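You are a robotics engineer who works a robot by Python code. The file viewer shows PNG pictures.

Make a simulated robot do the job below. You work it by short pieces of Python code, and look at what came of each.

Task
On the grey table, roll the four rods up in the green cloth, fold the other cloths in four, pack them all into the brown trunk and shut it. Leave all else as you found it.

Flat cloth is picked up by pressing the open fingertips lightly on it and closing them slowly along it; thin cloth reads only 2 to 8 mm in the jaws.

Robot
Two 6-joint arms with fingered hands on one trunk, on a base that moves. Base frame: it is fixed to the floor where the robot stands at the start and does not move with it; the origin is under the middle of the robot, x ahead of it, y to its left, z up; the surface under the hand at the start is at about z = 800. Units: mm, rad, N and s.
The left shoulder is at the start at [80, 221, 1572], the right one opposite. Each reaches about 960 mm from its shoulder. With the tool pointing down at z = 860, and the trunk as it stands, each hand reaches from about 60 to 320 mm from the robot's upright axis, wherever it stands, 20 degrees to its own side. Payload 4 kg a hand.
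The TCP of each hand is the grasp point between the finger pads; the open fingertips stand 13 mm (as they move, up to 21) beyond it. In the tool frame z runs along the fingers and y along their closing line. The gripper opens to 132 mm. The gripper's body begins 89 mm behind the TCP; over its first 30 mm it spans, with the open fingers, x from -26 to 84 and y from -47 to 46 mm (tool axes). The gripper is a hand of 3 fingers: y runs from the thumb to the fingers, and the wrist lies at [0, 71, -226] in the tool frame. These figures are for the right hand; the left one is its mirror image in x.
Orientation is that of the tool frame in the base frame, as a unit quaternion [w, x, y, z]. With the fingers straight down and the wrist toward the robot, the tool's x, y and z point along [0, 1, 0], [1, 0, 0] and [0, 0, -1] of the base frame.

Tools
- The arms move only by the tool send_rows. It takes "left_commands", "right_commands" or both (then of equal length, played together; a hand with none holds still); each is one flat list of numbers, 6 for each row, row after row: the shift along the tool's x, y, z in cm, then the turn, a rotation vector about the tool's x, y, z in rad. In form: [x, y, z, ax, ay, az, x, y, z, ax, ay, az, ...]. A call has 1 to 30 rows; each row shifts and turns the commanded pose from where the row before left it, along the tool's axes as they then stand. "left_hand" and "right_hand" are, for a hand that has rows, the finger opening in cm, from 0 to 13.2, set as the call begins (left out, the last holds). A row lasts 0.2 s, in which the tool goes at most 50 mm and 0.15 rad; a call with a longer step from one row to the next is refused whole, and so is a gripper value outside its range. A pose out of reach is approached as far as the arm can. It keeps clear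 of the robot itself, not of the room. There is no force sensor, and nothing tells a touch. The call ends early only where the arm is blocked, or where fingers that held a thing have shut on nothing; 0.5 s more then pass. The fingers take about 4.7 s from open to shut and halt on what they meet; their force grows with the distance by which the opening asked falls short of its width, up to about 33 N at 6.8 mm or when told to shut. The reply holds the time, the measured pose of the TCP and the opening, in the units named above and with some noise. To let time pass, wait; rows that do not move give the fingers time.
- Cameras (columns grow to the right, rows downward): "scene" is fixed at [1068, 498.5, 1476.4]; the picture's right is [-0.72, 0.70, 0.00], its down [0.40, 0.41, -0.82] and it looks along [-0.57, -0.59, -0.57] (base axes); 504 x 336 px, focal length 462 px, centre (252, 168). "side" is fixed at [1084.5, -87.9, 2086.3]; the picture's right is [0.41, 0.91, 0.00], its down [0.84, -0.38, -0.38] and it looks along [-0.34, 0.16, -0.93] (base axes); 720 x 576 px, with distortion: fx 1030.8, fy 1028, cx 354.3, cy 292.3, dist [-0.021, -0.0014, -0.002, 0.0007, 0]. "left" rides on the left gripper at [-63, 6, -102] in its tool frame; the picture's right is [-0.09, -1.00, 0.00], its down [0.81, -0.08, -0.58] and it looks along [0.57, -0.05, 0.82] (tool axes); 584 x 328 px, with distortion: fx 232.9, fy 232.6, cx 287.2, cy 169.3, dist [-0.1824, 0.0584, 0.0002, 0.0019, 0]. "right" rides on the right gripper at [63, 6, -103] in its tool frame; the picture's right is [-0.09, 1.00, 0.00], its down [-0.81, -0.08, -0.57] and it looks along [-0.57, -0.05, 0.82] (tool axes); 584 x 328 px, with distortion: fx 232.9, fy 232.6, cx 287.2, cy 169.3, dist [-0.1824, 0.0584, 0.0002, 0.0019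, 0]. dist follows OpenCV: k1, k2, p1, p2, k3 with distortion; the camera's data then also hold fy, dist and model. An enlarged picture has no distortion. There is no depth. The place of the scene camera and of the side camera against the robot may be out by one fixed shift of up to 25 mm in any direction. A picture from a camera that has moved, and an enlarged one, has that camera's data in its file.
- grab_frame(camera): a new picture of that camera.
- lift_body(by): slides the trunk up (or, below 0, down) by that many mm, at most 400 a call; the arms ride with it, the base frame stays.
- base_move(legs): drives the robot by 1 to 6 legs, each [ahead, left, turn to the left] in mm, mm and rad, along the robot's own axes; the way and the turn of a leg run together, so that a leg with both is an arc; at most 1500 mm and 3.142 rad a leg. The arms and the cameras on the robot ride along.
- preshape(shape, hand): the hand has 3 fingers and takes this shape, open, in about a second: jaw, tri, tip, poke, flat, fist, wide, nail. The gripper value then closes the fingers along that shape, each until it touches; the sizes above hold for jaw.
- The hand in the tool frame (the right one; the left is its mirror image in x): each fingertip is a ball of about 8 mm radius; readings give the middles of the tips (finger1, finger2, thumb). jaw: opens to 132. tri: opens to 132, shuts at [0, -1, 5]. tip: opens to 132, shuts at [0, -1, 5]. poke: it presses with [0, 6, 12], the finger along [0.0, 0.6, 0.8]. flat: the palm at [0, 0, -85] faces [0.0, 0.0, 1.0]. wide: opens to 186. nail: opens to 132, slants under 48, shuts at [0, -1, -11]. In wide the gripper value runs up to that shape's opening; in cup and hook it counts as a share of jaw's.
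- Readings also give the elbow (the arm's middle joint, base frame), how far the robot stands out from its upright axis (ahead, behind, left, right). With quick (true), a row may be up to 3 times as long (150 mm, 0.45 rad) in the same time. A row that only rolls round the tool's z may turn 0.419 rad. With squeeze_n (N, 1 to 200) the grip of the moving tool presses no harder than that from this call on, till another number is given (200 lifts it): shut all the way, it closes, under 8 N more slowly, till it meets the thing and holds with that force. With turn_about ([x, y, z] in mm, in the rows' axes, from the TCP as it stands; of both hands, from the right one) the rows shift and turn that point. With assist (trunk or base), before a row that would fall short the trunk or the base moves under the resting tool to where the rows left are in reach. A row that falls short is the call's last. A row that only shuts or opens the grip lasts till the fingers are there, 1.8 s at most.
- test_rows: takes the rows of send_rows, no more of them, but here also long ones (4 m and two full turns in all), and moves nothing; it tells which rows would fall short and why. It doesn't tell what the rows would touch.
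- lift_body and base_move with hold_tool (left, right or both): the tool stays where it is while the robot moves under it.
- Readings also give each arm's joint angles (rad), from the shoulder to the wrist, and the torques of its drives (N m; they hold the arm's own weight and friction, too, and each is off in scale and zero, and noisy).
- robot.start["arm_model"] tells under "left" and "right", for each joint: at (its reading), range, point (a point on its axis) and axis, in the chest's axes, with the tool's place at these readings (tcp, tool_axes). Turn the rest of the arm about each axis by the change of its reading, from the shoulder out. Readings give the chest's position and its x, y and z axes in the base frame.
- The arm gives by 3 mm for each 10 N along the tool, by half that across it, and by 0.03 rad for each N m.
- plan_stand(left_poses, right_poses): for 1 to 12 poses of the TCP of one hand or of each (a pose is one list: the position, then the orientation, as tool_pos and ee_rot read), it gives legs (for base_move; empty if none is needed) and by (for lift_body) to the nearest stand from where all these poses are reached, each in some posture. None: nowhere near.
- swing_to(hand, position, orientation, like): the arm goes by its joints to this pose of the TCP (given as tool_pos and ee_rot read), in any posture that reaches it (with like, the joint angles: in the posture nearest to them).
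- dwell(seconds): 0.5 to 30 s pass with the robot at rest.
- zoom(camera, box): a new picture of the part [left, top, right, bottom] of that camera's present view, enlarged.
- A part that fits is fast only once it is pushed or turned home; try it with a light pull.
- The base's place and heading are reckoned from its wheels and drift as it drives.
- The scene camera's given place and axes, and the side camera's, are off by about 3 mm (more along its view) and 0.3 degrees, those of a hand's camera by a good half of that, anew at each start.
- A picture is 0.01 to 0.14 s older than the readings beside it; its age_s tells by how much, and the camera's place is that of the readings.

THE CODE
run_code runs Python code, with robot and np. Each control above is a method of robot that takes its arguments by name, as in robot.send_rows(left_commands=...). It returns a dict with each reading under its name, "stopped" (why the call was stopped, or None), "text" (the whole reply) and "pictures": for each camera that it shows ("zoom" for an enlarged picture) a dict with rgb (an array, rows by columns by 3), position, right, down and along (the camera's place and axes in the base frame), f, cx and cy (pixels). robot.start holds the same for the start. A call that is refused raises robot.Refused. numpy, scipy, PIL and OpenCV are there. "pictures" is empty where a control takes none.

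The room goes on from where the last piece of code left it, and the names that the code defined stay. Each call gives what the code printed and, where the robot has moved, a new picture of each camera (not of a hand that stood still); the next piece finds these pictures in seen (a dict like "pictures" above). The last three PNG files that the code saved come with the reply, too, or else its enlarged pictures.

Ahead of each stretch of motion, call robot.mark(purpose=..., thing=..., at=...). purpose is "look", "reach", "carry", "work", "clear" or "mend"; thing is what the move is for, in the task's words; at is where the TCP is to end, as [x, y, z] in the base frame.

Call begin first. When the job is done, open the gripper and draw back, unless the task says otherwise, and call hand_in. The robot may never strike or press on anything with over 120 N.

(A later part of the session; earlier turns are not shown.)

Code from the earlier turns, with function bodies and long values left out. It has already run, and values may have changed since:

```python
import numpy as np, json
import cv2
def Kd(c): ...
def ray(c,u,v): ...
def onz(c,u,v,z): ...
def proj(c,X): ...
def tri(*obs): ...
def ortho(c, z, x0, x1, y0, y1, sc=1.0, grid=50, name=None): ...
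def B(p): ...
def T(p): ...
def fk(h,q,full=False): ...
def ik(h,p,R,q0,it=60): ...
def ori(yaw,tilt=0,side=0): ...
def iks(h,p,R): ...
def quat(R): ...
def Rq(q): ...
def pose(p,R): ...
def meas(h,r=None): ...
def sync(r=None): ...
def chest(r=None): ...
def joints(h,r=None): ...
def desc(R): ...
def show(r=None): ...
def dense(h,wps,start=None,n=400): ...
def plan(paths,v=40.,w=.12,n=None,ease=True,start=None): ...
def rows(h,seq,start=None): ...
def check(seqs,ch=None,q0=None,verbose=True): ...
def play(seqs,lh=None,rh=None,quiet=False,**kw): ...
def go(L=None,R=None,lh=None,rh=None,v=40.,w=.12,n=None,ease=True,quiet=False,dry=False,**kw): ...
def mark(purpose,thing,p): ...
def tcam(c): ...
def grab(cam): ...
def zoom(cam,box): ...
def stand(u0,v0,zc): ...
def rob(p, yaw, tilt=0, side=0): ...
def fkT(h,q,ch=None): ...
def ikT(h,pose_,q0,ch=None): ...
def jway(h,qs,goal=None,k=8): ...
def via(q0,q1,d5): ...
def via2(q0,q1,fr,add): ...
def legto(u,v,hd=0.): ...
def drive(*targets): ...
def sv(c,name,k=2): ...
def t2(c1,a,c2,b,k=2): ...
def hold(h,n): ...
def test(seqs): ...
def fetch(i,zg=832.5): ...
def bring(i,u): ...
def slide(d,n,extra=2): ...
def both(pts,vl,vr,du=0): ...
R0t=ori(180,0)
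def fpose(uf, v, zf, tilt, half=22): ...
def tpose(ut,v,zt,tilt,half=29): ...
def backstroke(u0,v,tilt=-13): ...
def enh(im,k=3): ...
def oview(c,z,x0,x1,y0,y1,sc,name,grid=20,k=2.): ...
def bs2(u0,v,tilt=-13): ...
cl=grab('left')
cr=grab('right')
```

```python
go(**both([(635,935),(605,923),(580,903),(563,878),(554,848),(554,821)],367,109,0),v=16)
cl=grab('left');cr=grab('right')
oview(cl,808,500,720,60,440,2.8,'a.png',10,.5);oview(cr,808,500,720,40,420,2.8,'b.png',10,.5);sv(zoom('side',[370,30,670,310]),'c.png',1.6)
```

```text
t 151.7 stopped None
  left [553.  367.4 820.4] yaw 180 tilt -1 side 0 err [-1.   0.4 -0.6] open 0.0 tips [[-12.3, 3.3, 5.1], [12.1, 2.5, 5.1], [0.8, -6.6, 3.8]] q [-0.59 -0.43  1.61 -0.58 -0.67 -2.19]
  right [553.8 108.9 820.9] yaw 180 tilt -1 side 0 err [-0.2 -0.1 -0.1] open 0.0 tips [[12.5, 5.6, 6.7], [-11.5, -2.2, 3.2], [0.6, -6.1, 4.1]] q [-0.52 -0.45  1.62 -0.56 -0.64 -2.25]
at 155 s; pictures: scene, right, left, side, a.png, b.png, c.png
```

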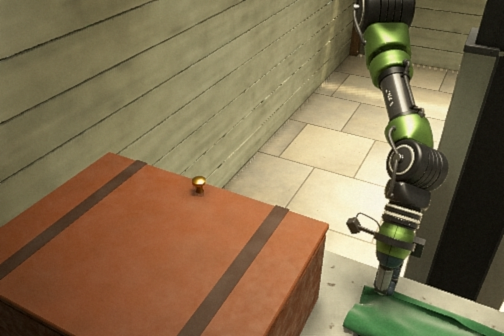

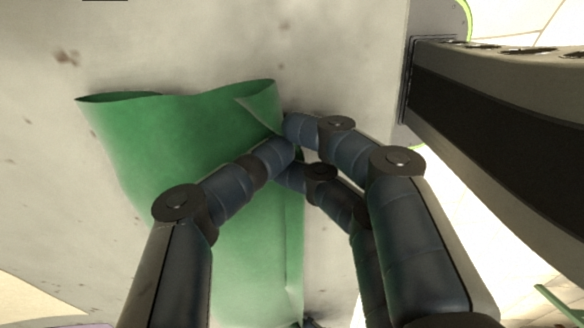

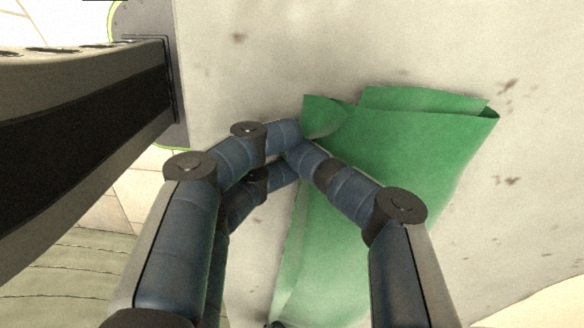

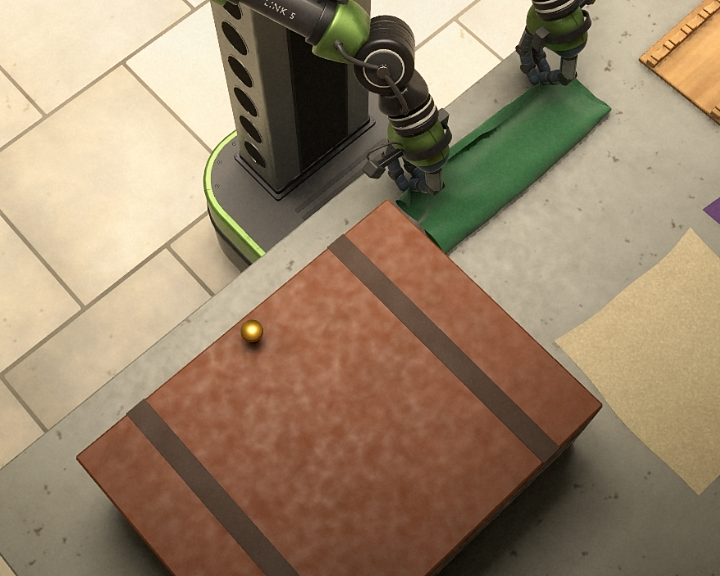

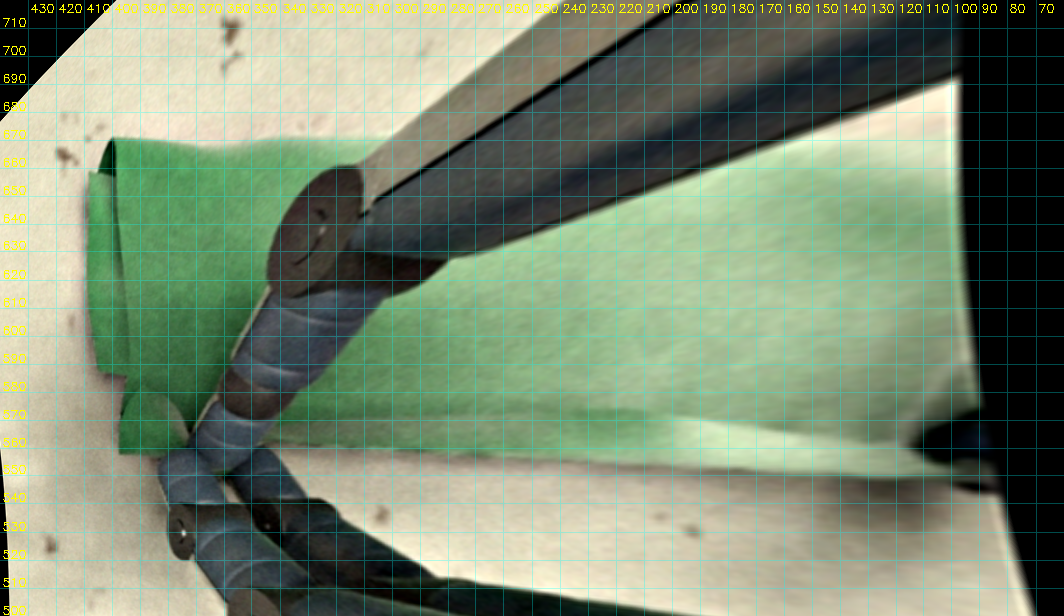

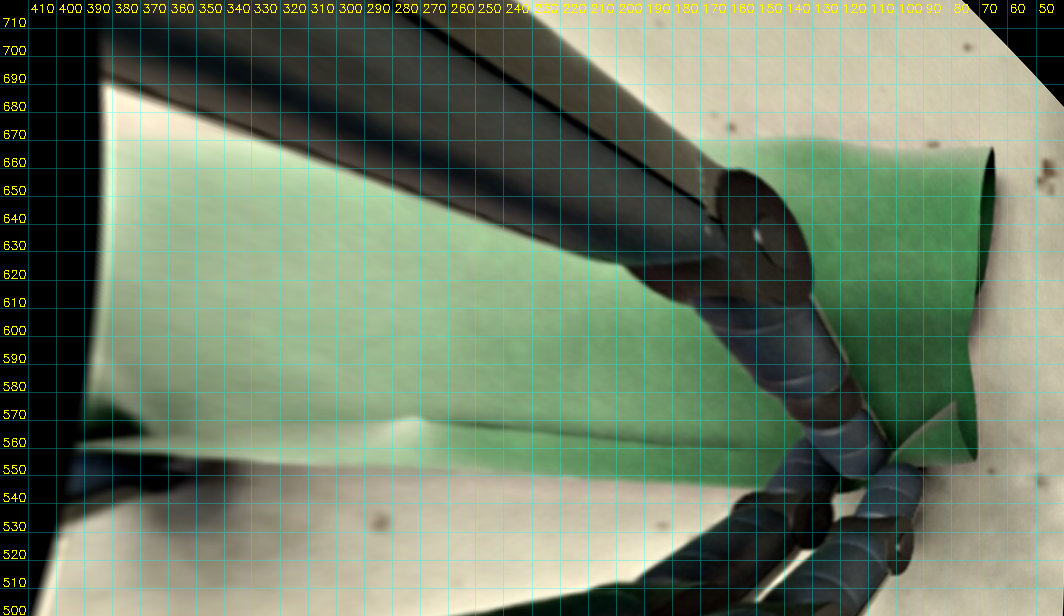

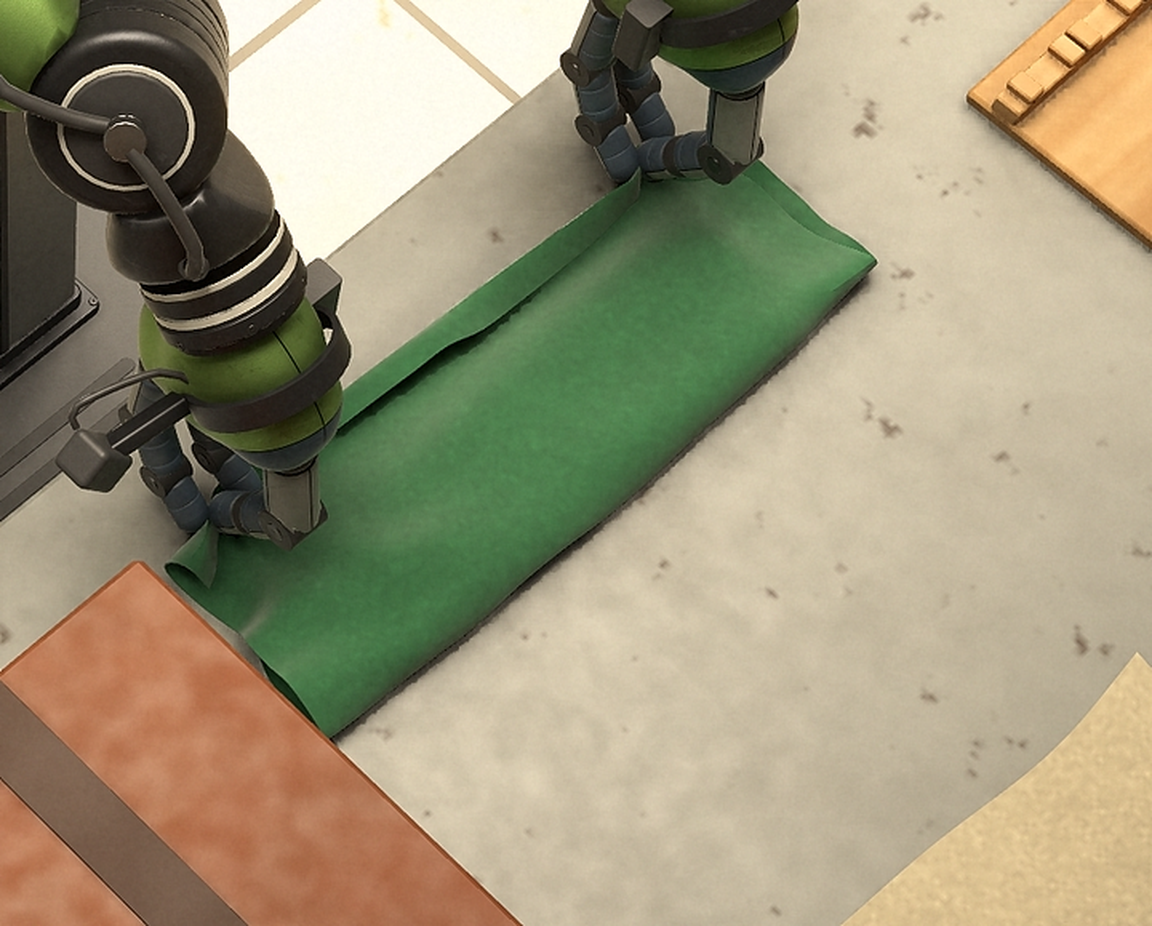

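```python
mark('clear','green cloth',[530,367,845])
go(**both([(540,819),(526,822),(528,848)],367,109,0),lh=24,rh=24,v=9,quiet=True)
mark('reach','green cloth',[626,305,815])
go(L=[([570,345,862],R0t),([626,305,862],R0t)],R=[([570,130,862],R0t),([626,170,862],R0t)],lh=94,rh=94,v=14)
cl=grab('left');cr=grab('right')
oview(cl,812,500,720,60,440,2.8,'a.png',10,.5);oview(cr,812,500,720,40,420,2.8,'b.png',10,.5);sv(zoom('side',[370,30,670,310]),'c.png',1.6)
```

```text
t 161.9 stopped None
  left [624.9 305.6 860.8] yaw 180 tilt -0 side 0 err [-1.1  0.6 -1.2] open 94.0 tips [[-12.2, 55.6, 4.9], [12.0, 55.0, 5.1], [-0.5, -56.5, 4.3]] q [-0.64 -0.26  1.6  -0.55 -0.83 -2.24]
  right [627.1 170.2 861.2] yaw 180 tilt 0 side -0 err [ 1.1  0.2 -0.8] open 95.0 tips [[12.3, 54.9, 5.4], [-11.9, 53.9, 5.9], [-0.1, -55.4, 3.6]] q [-0.6  -0.27  1.62 -0.53 -0.81 -2.27]
at 162 s; pictures: scene, right, left, side, a.png, b.png, c.png
```

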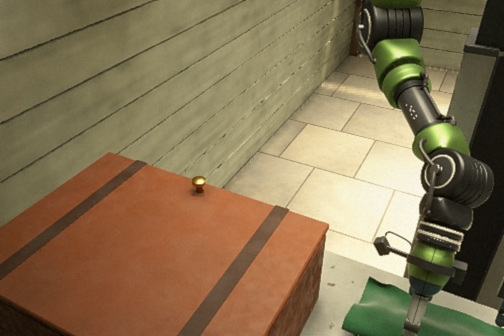

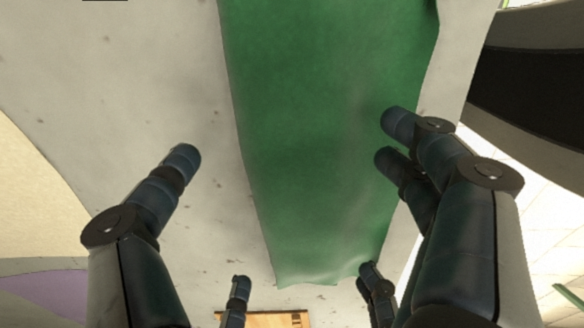

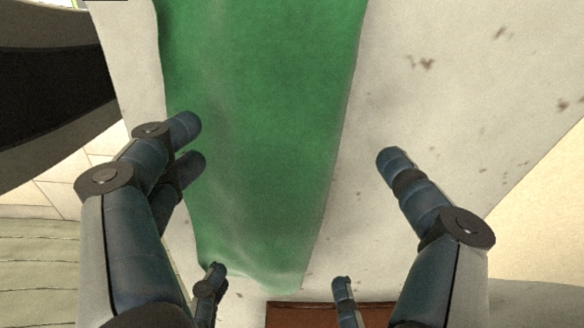

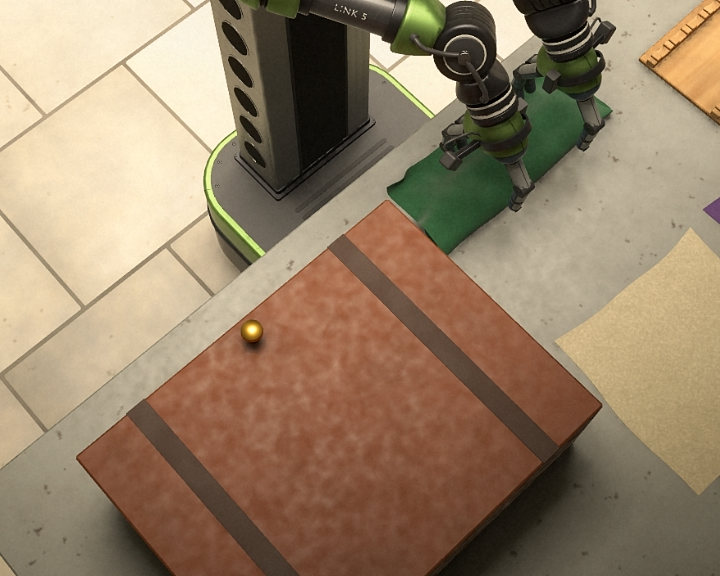

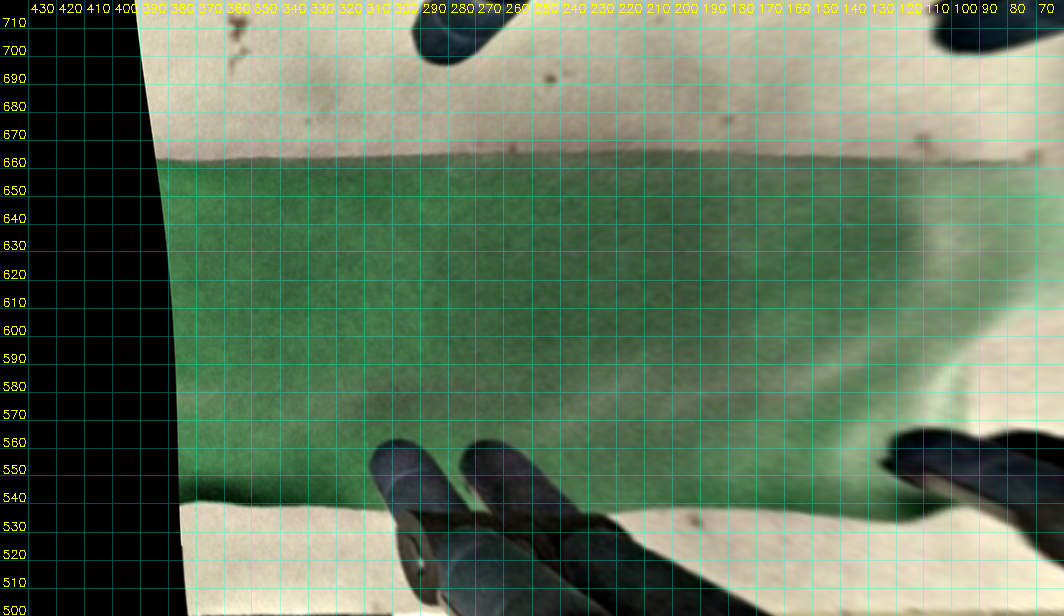

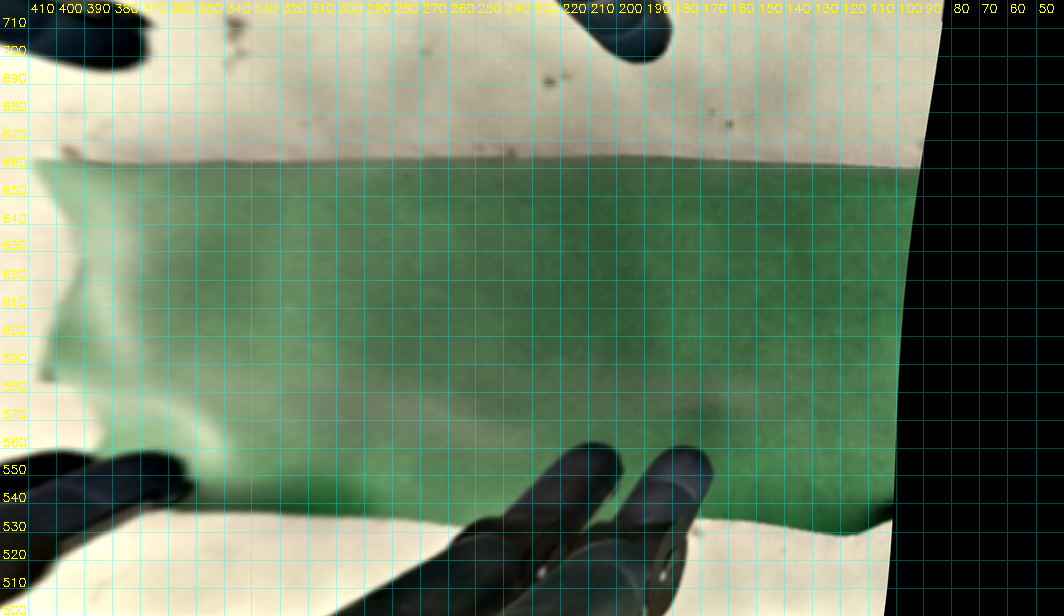

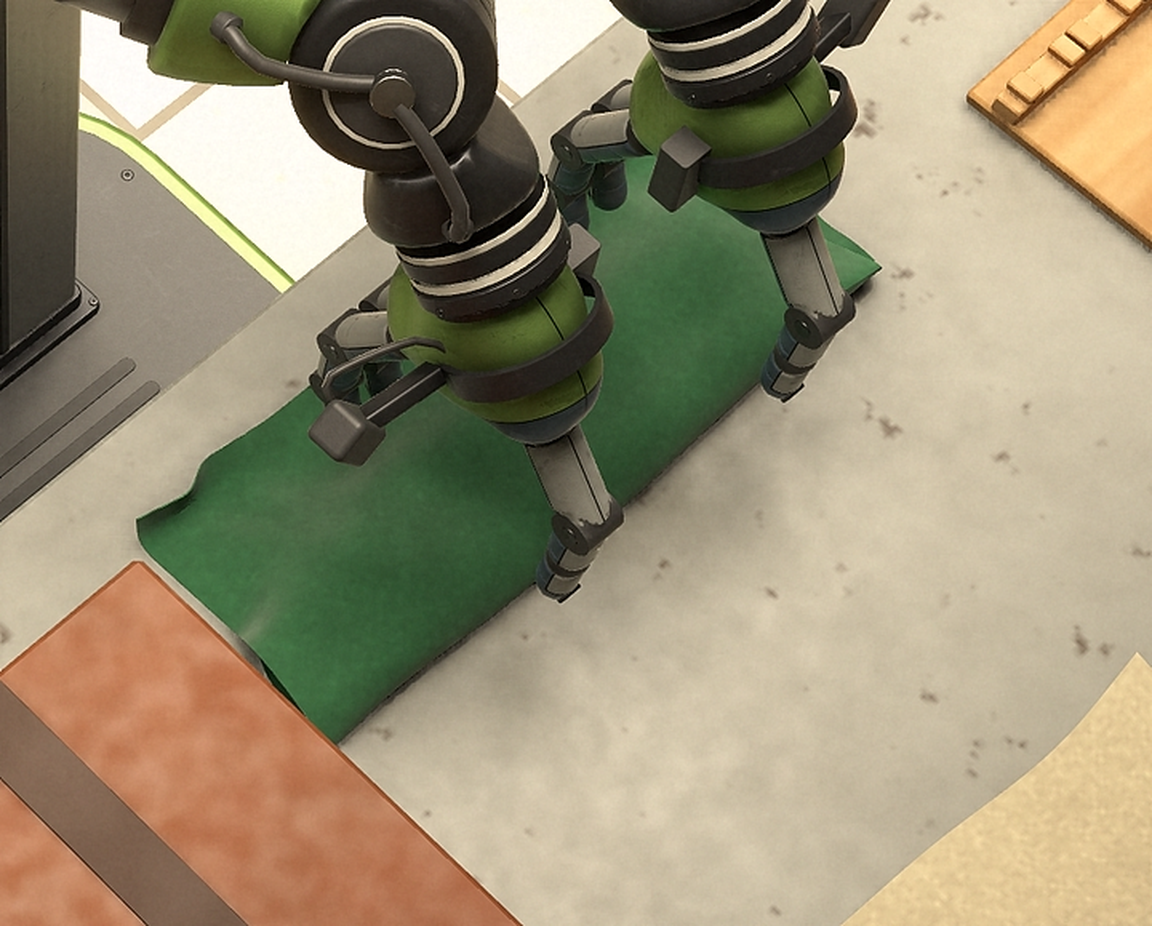

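```python
go(L=[([632.5,305,830],R0t),([632.5,305,816.5],R0t)],R=[([630.5,170,830],R0t),([630.5,170,816],R0t)],v=14)
play(slide({'left':[-6,0,0],'right':[-6,0,0]},4,3),lh=40,rh=40,squeeze_n=10)
sv(zoom('side',[370,30,670,310]),'c.png',1.6)
```

```text
t 163.6 stopped None
  left [631.1 305.3 815. ] yaw 180 tilt -0 side 0 err [-1.4  0.3 -1.5] open 94.2 tips [[-12.2, 55.6, 4.9], [12.0, 55.0, 5.1], [-0.5, -56.5, 4.3]] q [-0.63 -0.19  1.41 -0.61 -0.71 -2.15]
  right [631.2 169.9 815.5] yaw 180 tilt 0 side -0 err [ 0.7 -0.1 -0.5] open 95.2 tips [[12.3, 54.9, 5.4], [-11.9, 53.9, 5.9], [-0.1, -55.4, 3.6]] q [-0.59 -0.22  1.43 -0.6  -0.7  -2.18]
t 166.1 stopped None
  left [625.8 305.6 815.4] yaw 180 tilt -0 side 0 err [-0.7  0.6 -1.1] open 63.8 tips [[-12.0, 39.3, 4.6], [10.9, 39.1, 5.3], [0.3, -41.4, 4.1]] q [-0.64 -0.21  1.42 -0.62 -0.72 -2.14]
  right [625.1 170.  815.8] yaw 180 tilt 0 side -0 err [ 0.6  0.  -0.2] open 64.2 tips [[12.1, 38.8, 5.5], [-12.0, 39.6, 4.9], [-0.2, -41.8, 3.3]] q [-0.6  -0.23  1.44 -0.61 -0.7  -2.16]
at 166 s; pictures: scene, right, left, side, c.png
```

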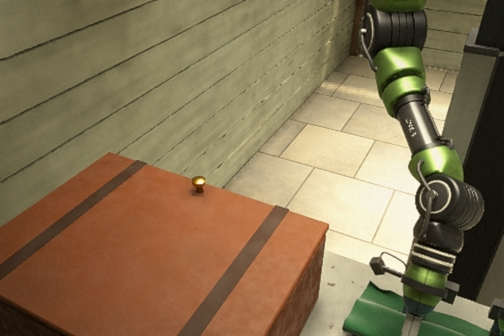

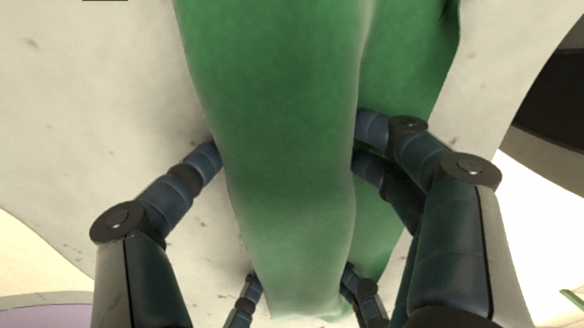

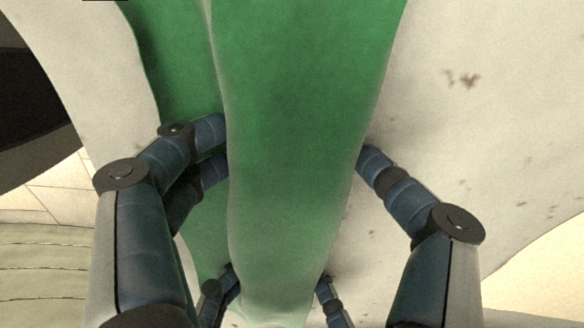

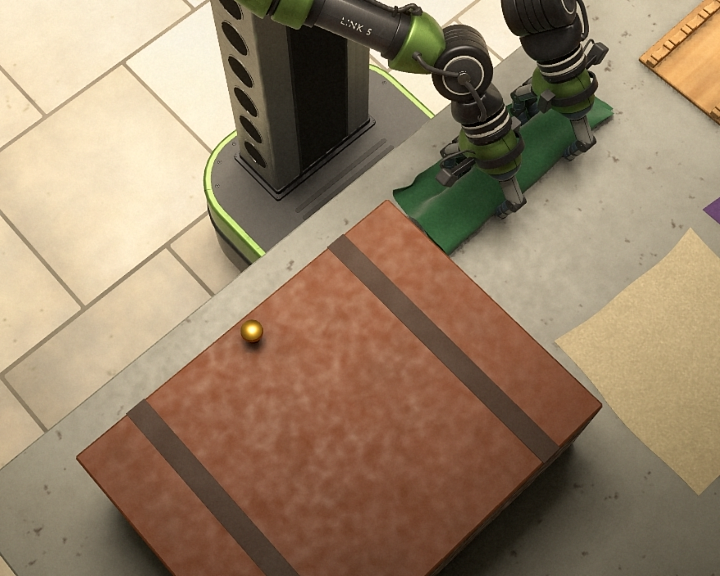

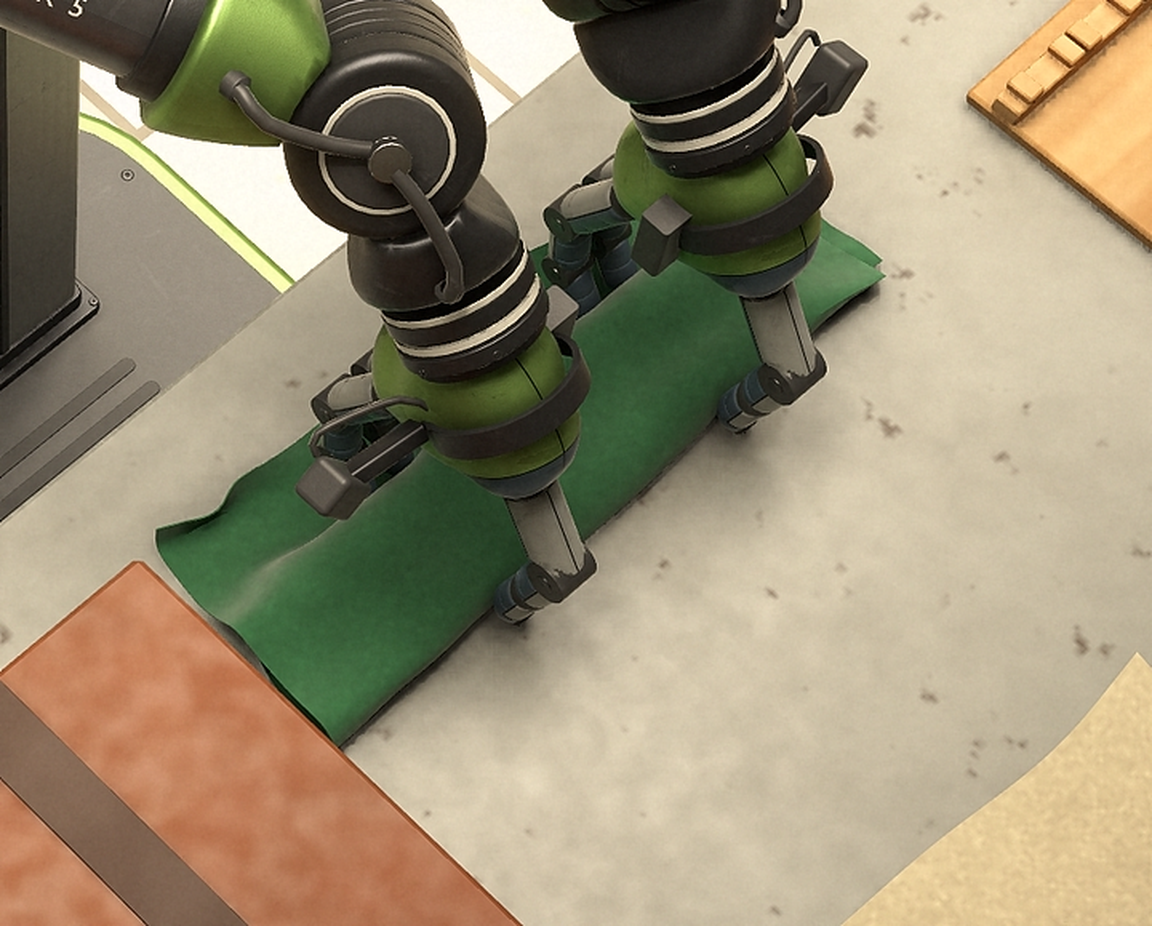

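```python
mark('work','green cloth',[620,305,819])
go(L=[([640,305,835],R0t),([680,305,868],R0t),([700,305,873],R0t)],R=[([638.5,170,834.5],R0t),([678.5,170,867.5],R0t),([698.5,170,872.5],R0t)],v=12)
sv(zoom('side',[400,60,700,340]),'c.png',1.6)
```

```text
t 167.8 stopped stopped in row 6 (left hand): the held thing left the tool; the commanded pose is now the measured one
  left [663.9 305.8 857.2] yaw 180 tilt -0 side 0 err [-36.1   0.8 -15.8] open 40.5 tips [[-11.6, 27.9, 5.4], [11.9, 27.6, 5.9], [-0.5, -28.4, 4.2]] q [-0.56 -0.17  1.52 -0.5  -0.79 -2.33]
  right [663.5 170.1 858.2] yaw 180 tilt 0 side 0 err [-35.    0.1 -14.3] open 39.2 tips [[11.9, 28.1, 4.9], [-11.7, 27.9, 4.8], [0.1, -29.4, 4.1]] q [-0.53 -0.19  1.54 -0.48 -0.78 -2.36]
time_s: 167.8
left_tool_pos: [536.9, 496.0, 857.2]
left_ee_rot: [0.0, 0.807, -0.591, -0.001]
left_opening: 40.5
left_shape: jaw
left_fingertips: [[-11.6, 27.9, 5.4], [11.9, 27.6, 5.9], [-0.5, -28.4, 4.2]]
left_joint angles: [-0.565, -0.173, 0.0, 1.52, -0.497, -0.794, -2.334]
left_joint torques: [1.77, 3.43, 0.93, 11.96, -0.03, 0.06, 0.05]
left_elbow: [153.0, 554.0, 1196.0]
right_tool_pos: [578.5, 366.8, 858.2]
right_ee_rot: [0.0, 0.808, -0.589, 0.0]
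right_opening: 39.2
right_shape: jaw
right_fingertips: [[11.9, 28.1, 4.9], [-11.7, 27.9, 4.8], [0.1, -29.4, 4.1]]
right_joint angles: [-0.527, -0.194, 0.0, 1.543, -0.483, -0.782, -2.363]
right_joint torques: [0.06, 6.02, 1.08, 9.8, -0.14, 0.41, 0.29]
right_elbow: [293.0, 102.0, 1196.0]
left joints allow a turn about the tool's z of: [0.349, -0.873]
right joints allow a turn about the tool's z of: [0.873, -0.349]
trunk travel left (down, up): [-824.0, 16.0]
robot x, y, heading: [173.3, 309.9, 0.313]
stands out: [470.0, 290.0, 320.0, 320.0]
chest position: [173.8, 313.4, 1571.6]
chest axes: [[0.9506, 0.3105, -0.0014], [-0.3105, 0.9506, 0.0], [0.0014, 0.0004, 1.0]]
stopped in row 6 (left hand): the held thing left the tool; the commanded pose is now the measured one
Traceback (most recent call last):
  File "code48", line 3, in <module>
    go(L=[([640,305,835],R0t),([680,305,868],R0t),([700,305,873],R0t)],R=[([638.5,170,834.5],R0t),([678.5,170,867.5],R0t),([698.5,170,872.5],R0t)],v=12)
    ~~^^^^^^^^^^^^^^^^^^^^^^^^^^^^^^^^^^^^^^^^^^^^^^^^^^^^^^^^^^^^^^^^^^^^^^^^^^^^^^^^^^^^^^^^^^^^^^^^^^^^^^^^^^^^^^^^^^^^^^^^^^^^^^^^^^^^^^^^^^^^^^^^^^
  File "code7", line 88, in go
    return play(seqs,lh,rh,quiet,**kw)
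  File "code7", line 81, in play
    show(r);print(r['text']);sync();raise RuntimeError('stopped: '+str(r['stopped']))
                                    ^^^^^^^^^^^^^^^^^^^^^^^^^^^^^^^^^^^^^^^^^^^^^^^^^
RuntimeError: stopped: stopped in row 6 (left hand): the held thing left the tool; the commanded pose is now the measured one
at 168 s; pictures: scene, right, left, side
```

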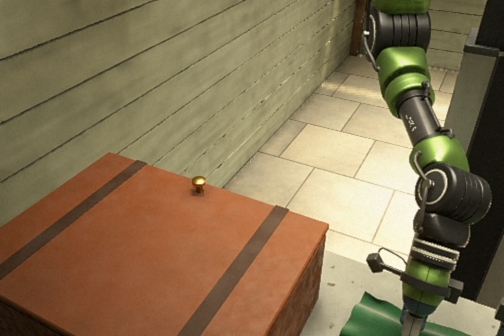

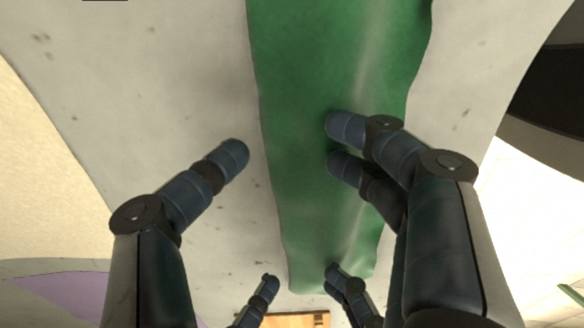

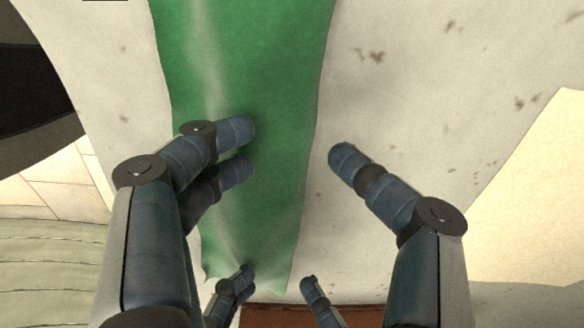

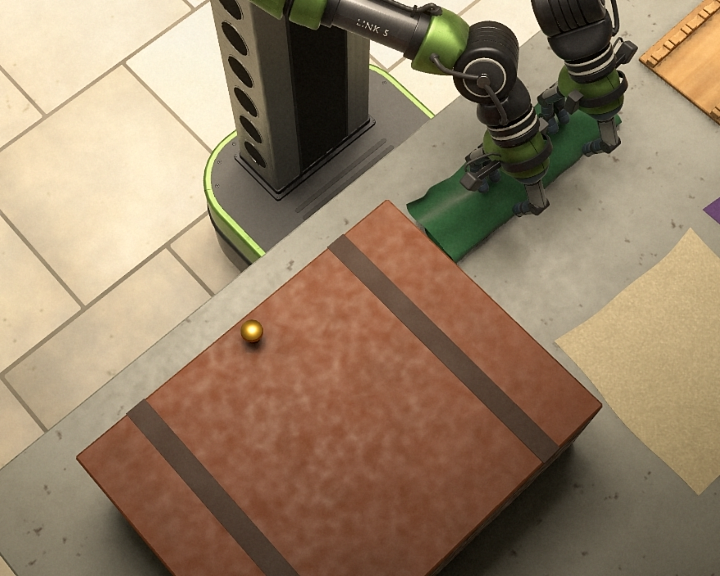

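```python
zl_=zoom('left',[120,0,400,328]);zr_=zoom('right',[184,0,464,328])
oview(zl_,812,540,740,60,440,2.8,'a.png',10,.7);oview(zr_,812,540,740,40,420,2.8,'b.png',10,.7);sv(zoom('side',[390,60,660,300]),'c.png',1.6)
```

```text
at 168 s; pictures: a.png, b.png, c.png
```

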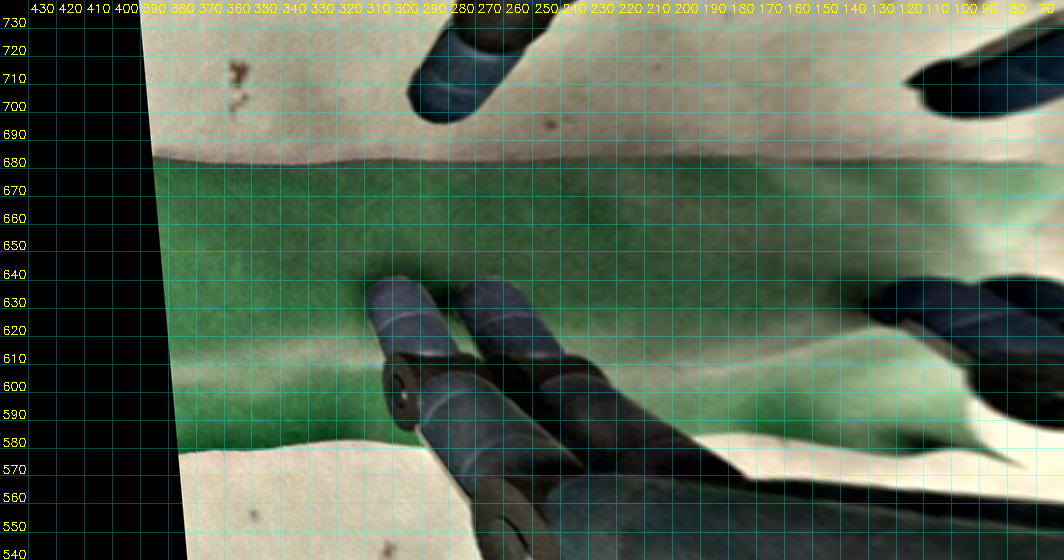

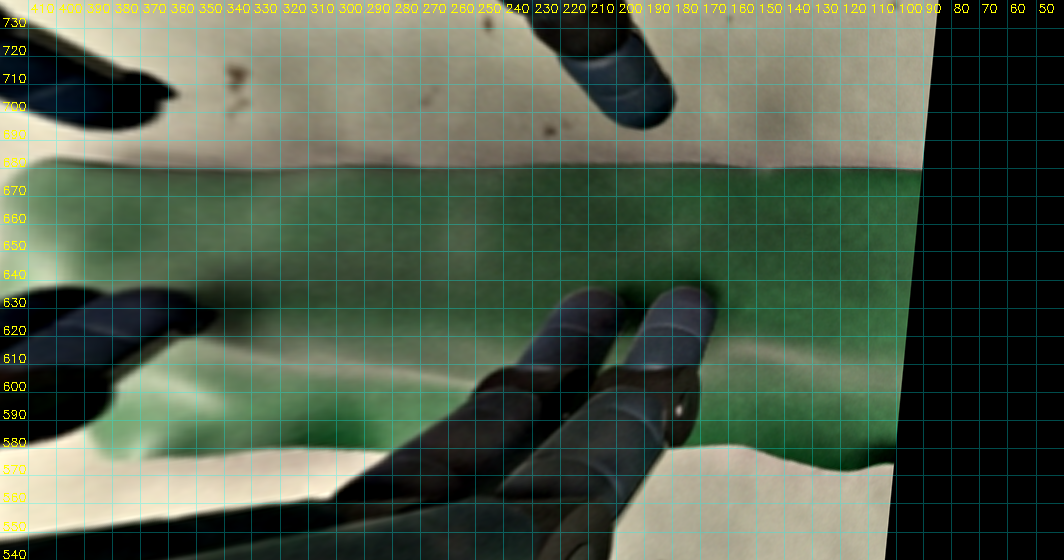

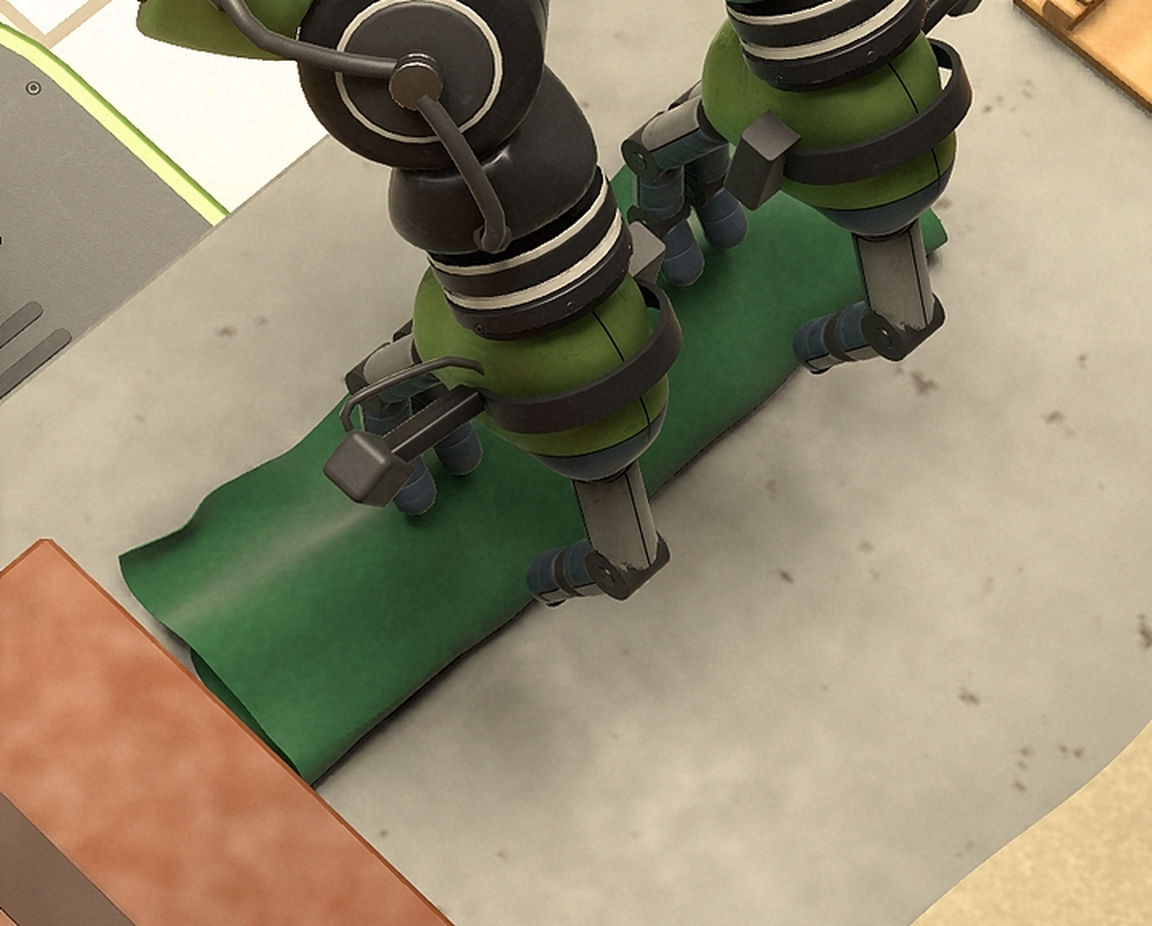

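```python
sv(zoom('scene',[320,270,430,336]),'a.png',2)
```

```text
at 168 s; pictures: a.png
```

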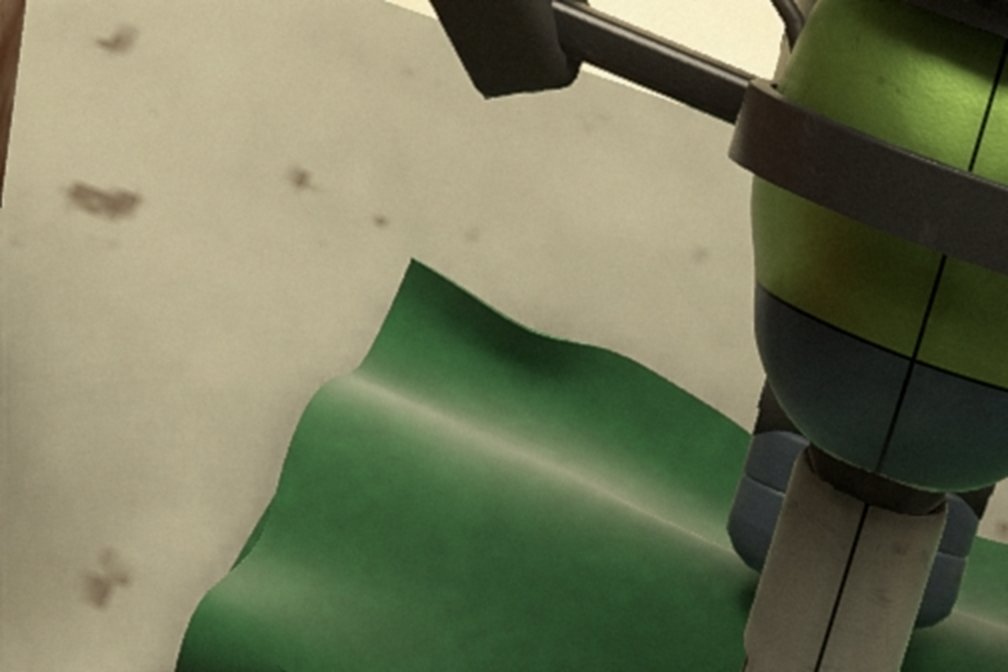

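```python
def sweep(cams,x0,x1,y0,y1,zs_,sc=1.,win=9,hp=6):
    best=None;vol=[]
    for z in zs_:
        G=[]
        for c in cams:
            g=ortho(c,z,x0,x1,y0,y1,sc,0).astype(np.float32).mean(2);g=np.log(g+8)
            g=cv2.GaussianBlur(g,(0,0),.8)-cv2.GaussianBlur(g,(0,0),hp);G.append(g)
        bl=lambda a:cv2.GaussianBlur(a,(0,0),win)
        tot=0;n=0
        for i in range(len(G)):
            for j in range(i):
                tot=tot+bl(G[i]*G[j])/np.sqrt(bl(G[i]**2)*bl(G[j]**2)+1e-12);n+=1
        vol.append(tot/n)
    vol=np.array(vol);return np.array(zs_)[vol.argmax(0)],vol.max(0),vol
zl_=zoom('left',[190,130,340,260]);zr_=zoom('right',[240,130,390,260]);zs=zoom('side',[410,170,520,265])
Z,Q,vol=sweep([zl_,zr_],560,710,215,260,np.arange(798,850,1.),1.,5,4)
for i in range(0,150,6): pr=vol[:,i,10:35].mean(1);print(710-i,798+pr.argmax(),pr.max().round(2))
```

```text
710 810 0.59
704 825 0.37
698 845 0.42
692 845 0.34
686 848 0.21
680 849 0.11
674 849 0.23
668 815 0.41
662 815 0.4
656 815 0.3
650 844 0.31
644 844 0.43
638 846 0.42
632 846 0.34
626 849 0.55
620 849 0.56
614 838 0.35
608 849 0.2
602 848 0.13
596 838 0.22
590 840 0.28
584 823 0.43
578 823 0.39
572 846 0.26
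566 845 0.32
at 168 s; pictures: 178_zoom.png, 179_zoom.png, 180_zoom.png
```

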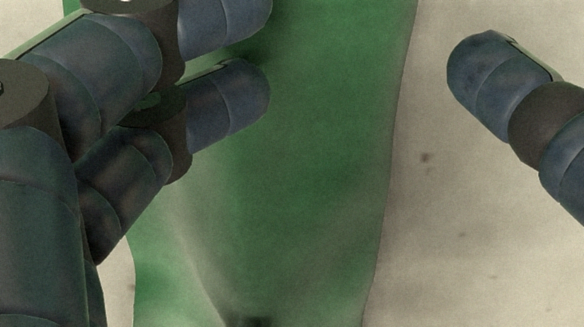

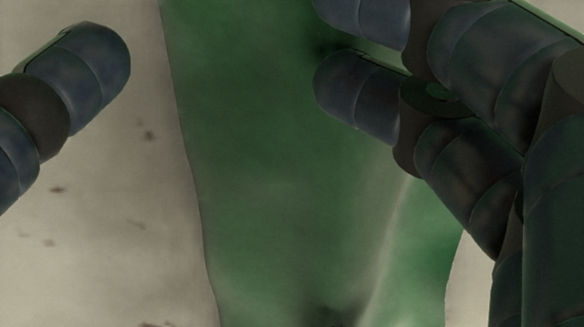

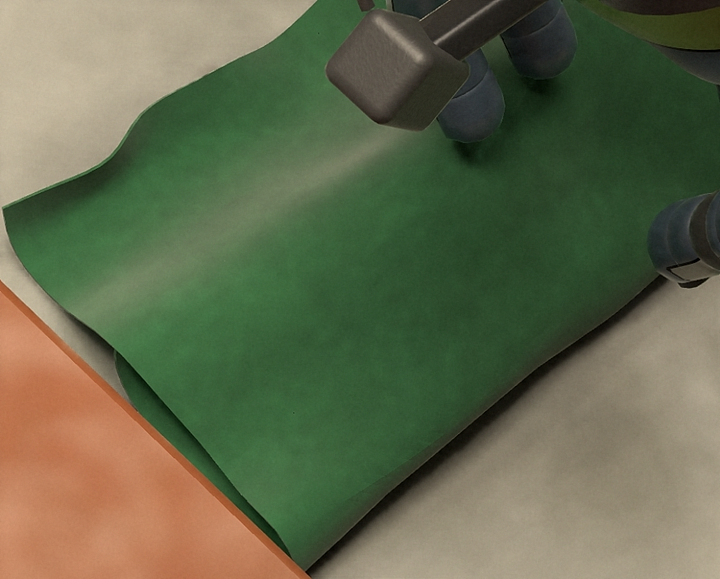

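```python
mark('mend','green cloth',[648,305,816])
go(L=[([655,305,860],R0t),([648,305,856],R0t)],R=[([654,170,860],R0t),([647,170,856],R0t)],lh=84,rh=84,n=6,quiet=True)
go(L=[([648,305,816],R0t)],R=[([646.5,170,815.5],R0t)],v=12,quiet=True)
r=play(hold(['left','right'],9),lh=0,rh=0,squeeze_n=15)
```

```text
t 177.4 stopped None
  left [647.9 304.8 817.5] yaw -180 tilt 0 side 0 err [-0.1 -0.2  1.5] open 45.5 tips [[-11.9, 20.4, 6.3], [12.0, 19.8, 5.2], [0.2, -42.9, 3.7]] q [-0.6  -0.16  1.38 -0.6  -0.71 -2.18]
  right [646.3 170.6 817. ] yaw 180 tilt 0 side -0 err [-0.2  0.6  1.5] open 44.5 tips [[12.7, 19.5, 4.6], [-12.2, 18.7, 6.6], [-0.1, -44.2, 4.0]] q [-0.56 -0.18  1.4  -0.58 -0.68 -2.22]
at 177 s; pictures: scene, right, left, side
```

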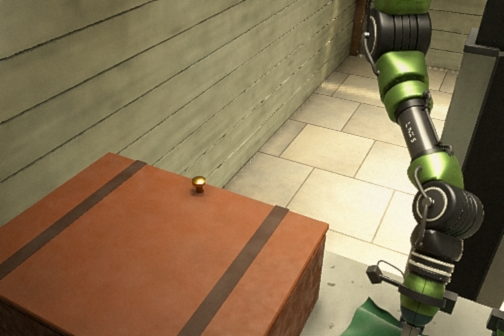

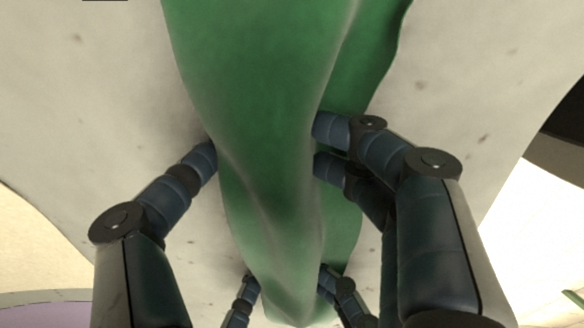

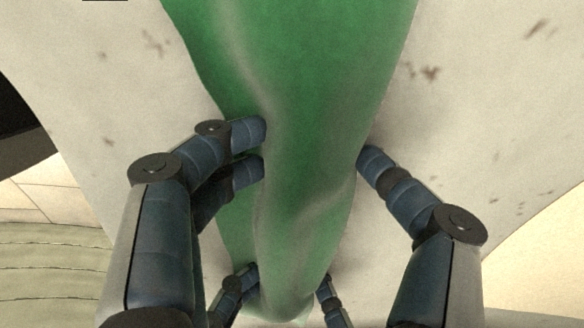

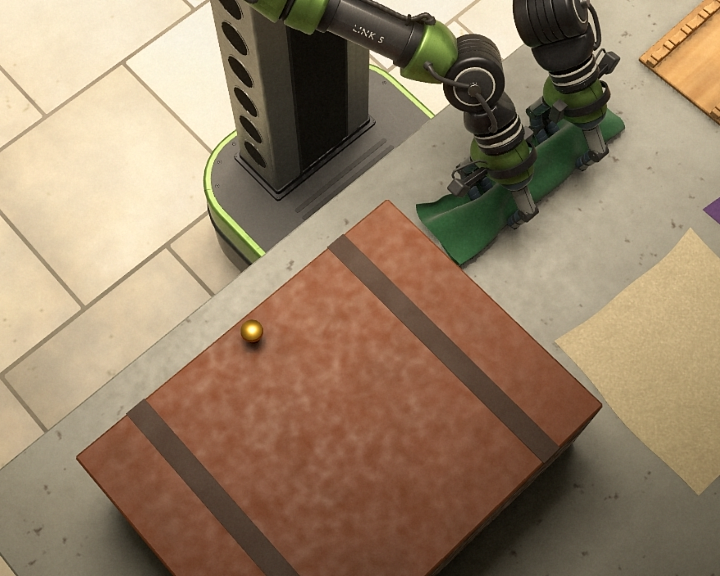

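```python
go(L=[([652,305,842],R0t)],R=[([650.5,170,841.5],R0t)],v=3)
sv(zoom('side',[400,60,700,340]),'c.png',1.6)
```

```text
t 180.2 stopped None
  left [651.1 305.  841.9] yaw -180 tilt -0 side -0 err [-0.9  0.  -0.1] open 15.0 tips [[-12.1, 2.6, 3.3], [11.9, 2.9, 3.7], [-0.5, -24.6, 2.8]] q [-0.59 -0.18  1.48 -0.54 -0.77 -2.26]
  right [649.9 170.  841.3] yaw 180 tilt 0 side -0 err [-0.6 -0.  -0.2] open 13.0 tips [[11.8, 1.6, 3.0], [-12.5, 0.2, 4.9], [0.5, -26.5, 2.7]] q [-0.55 -0.21  1.5  -0.52 -0.74 -2.3 ]
at 180 s; pictures: scene, right, left, side, c.png
```

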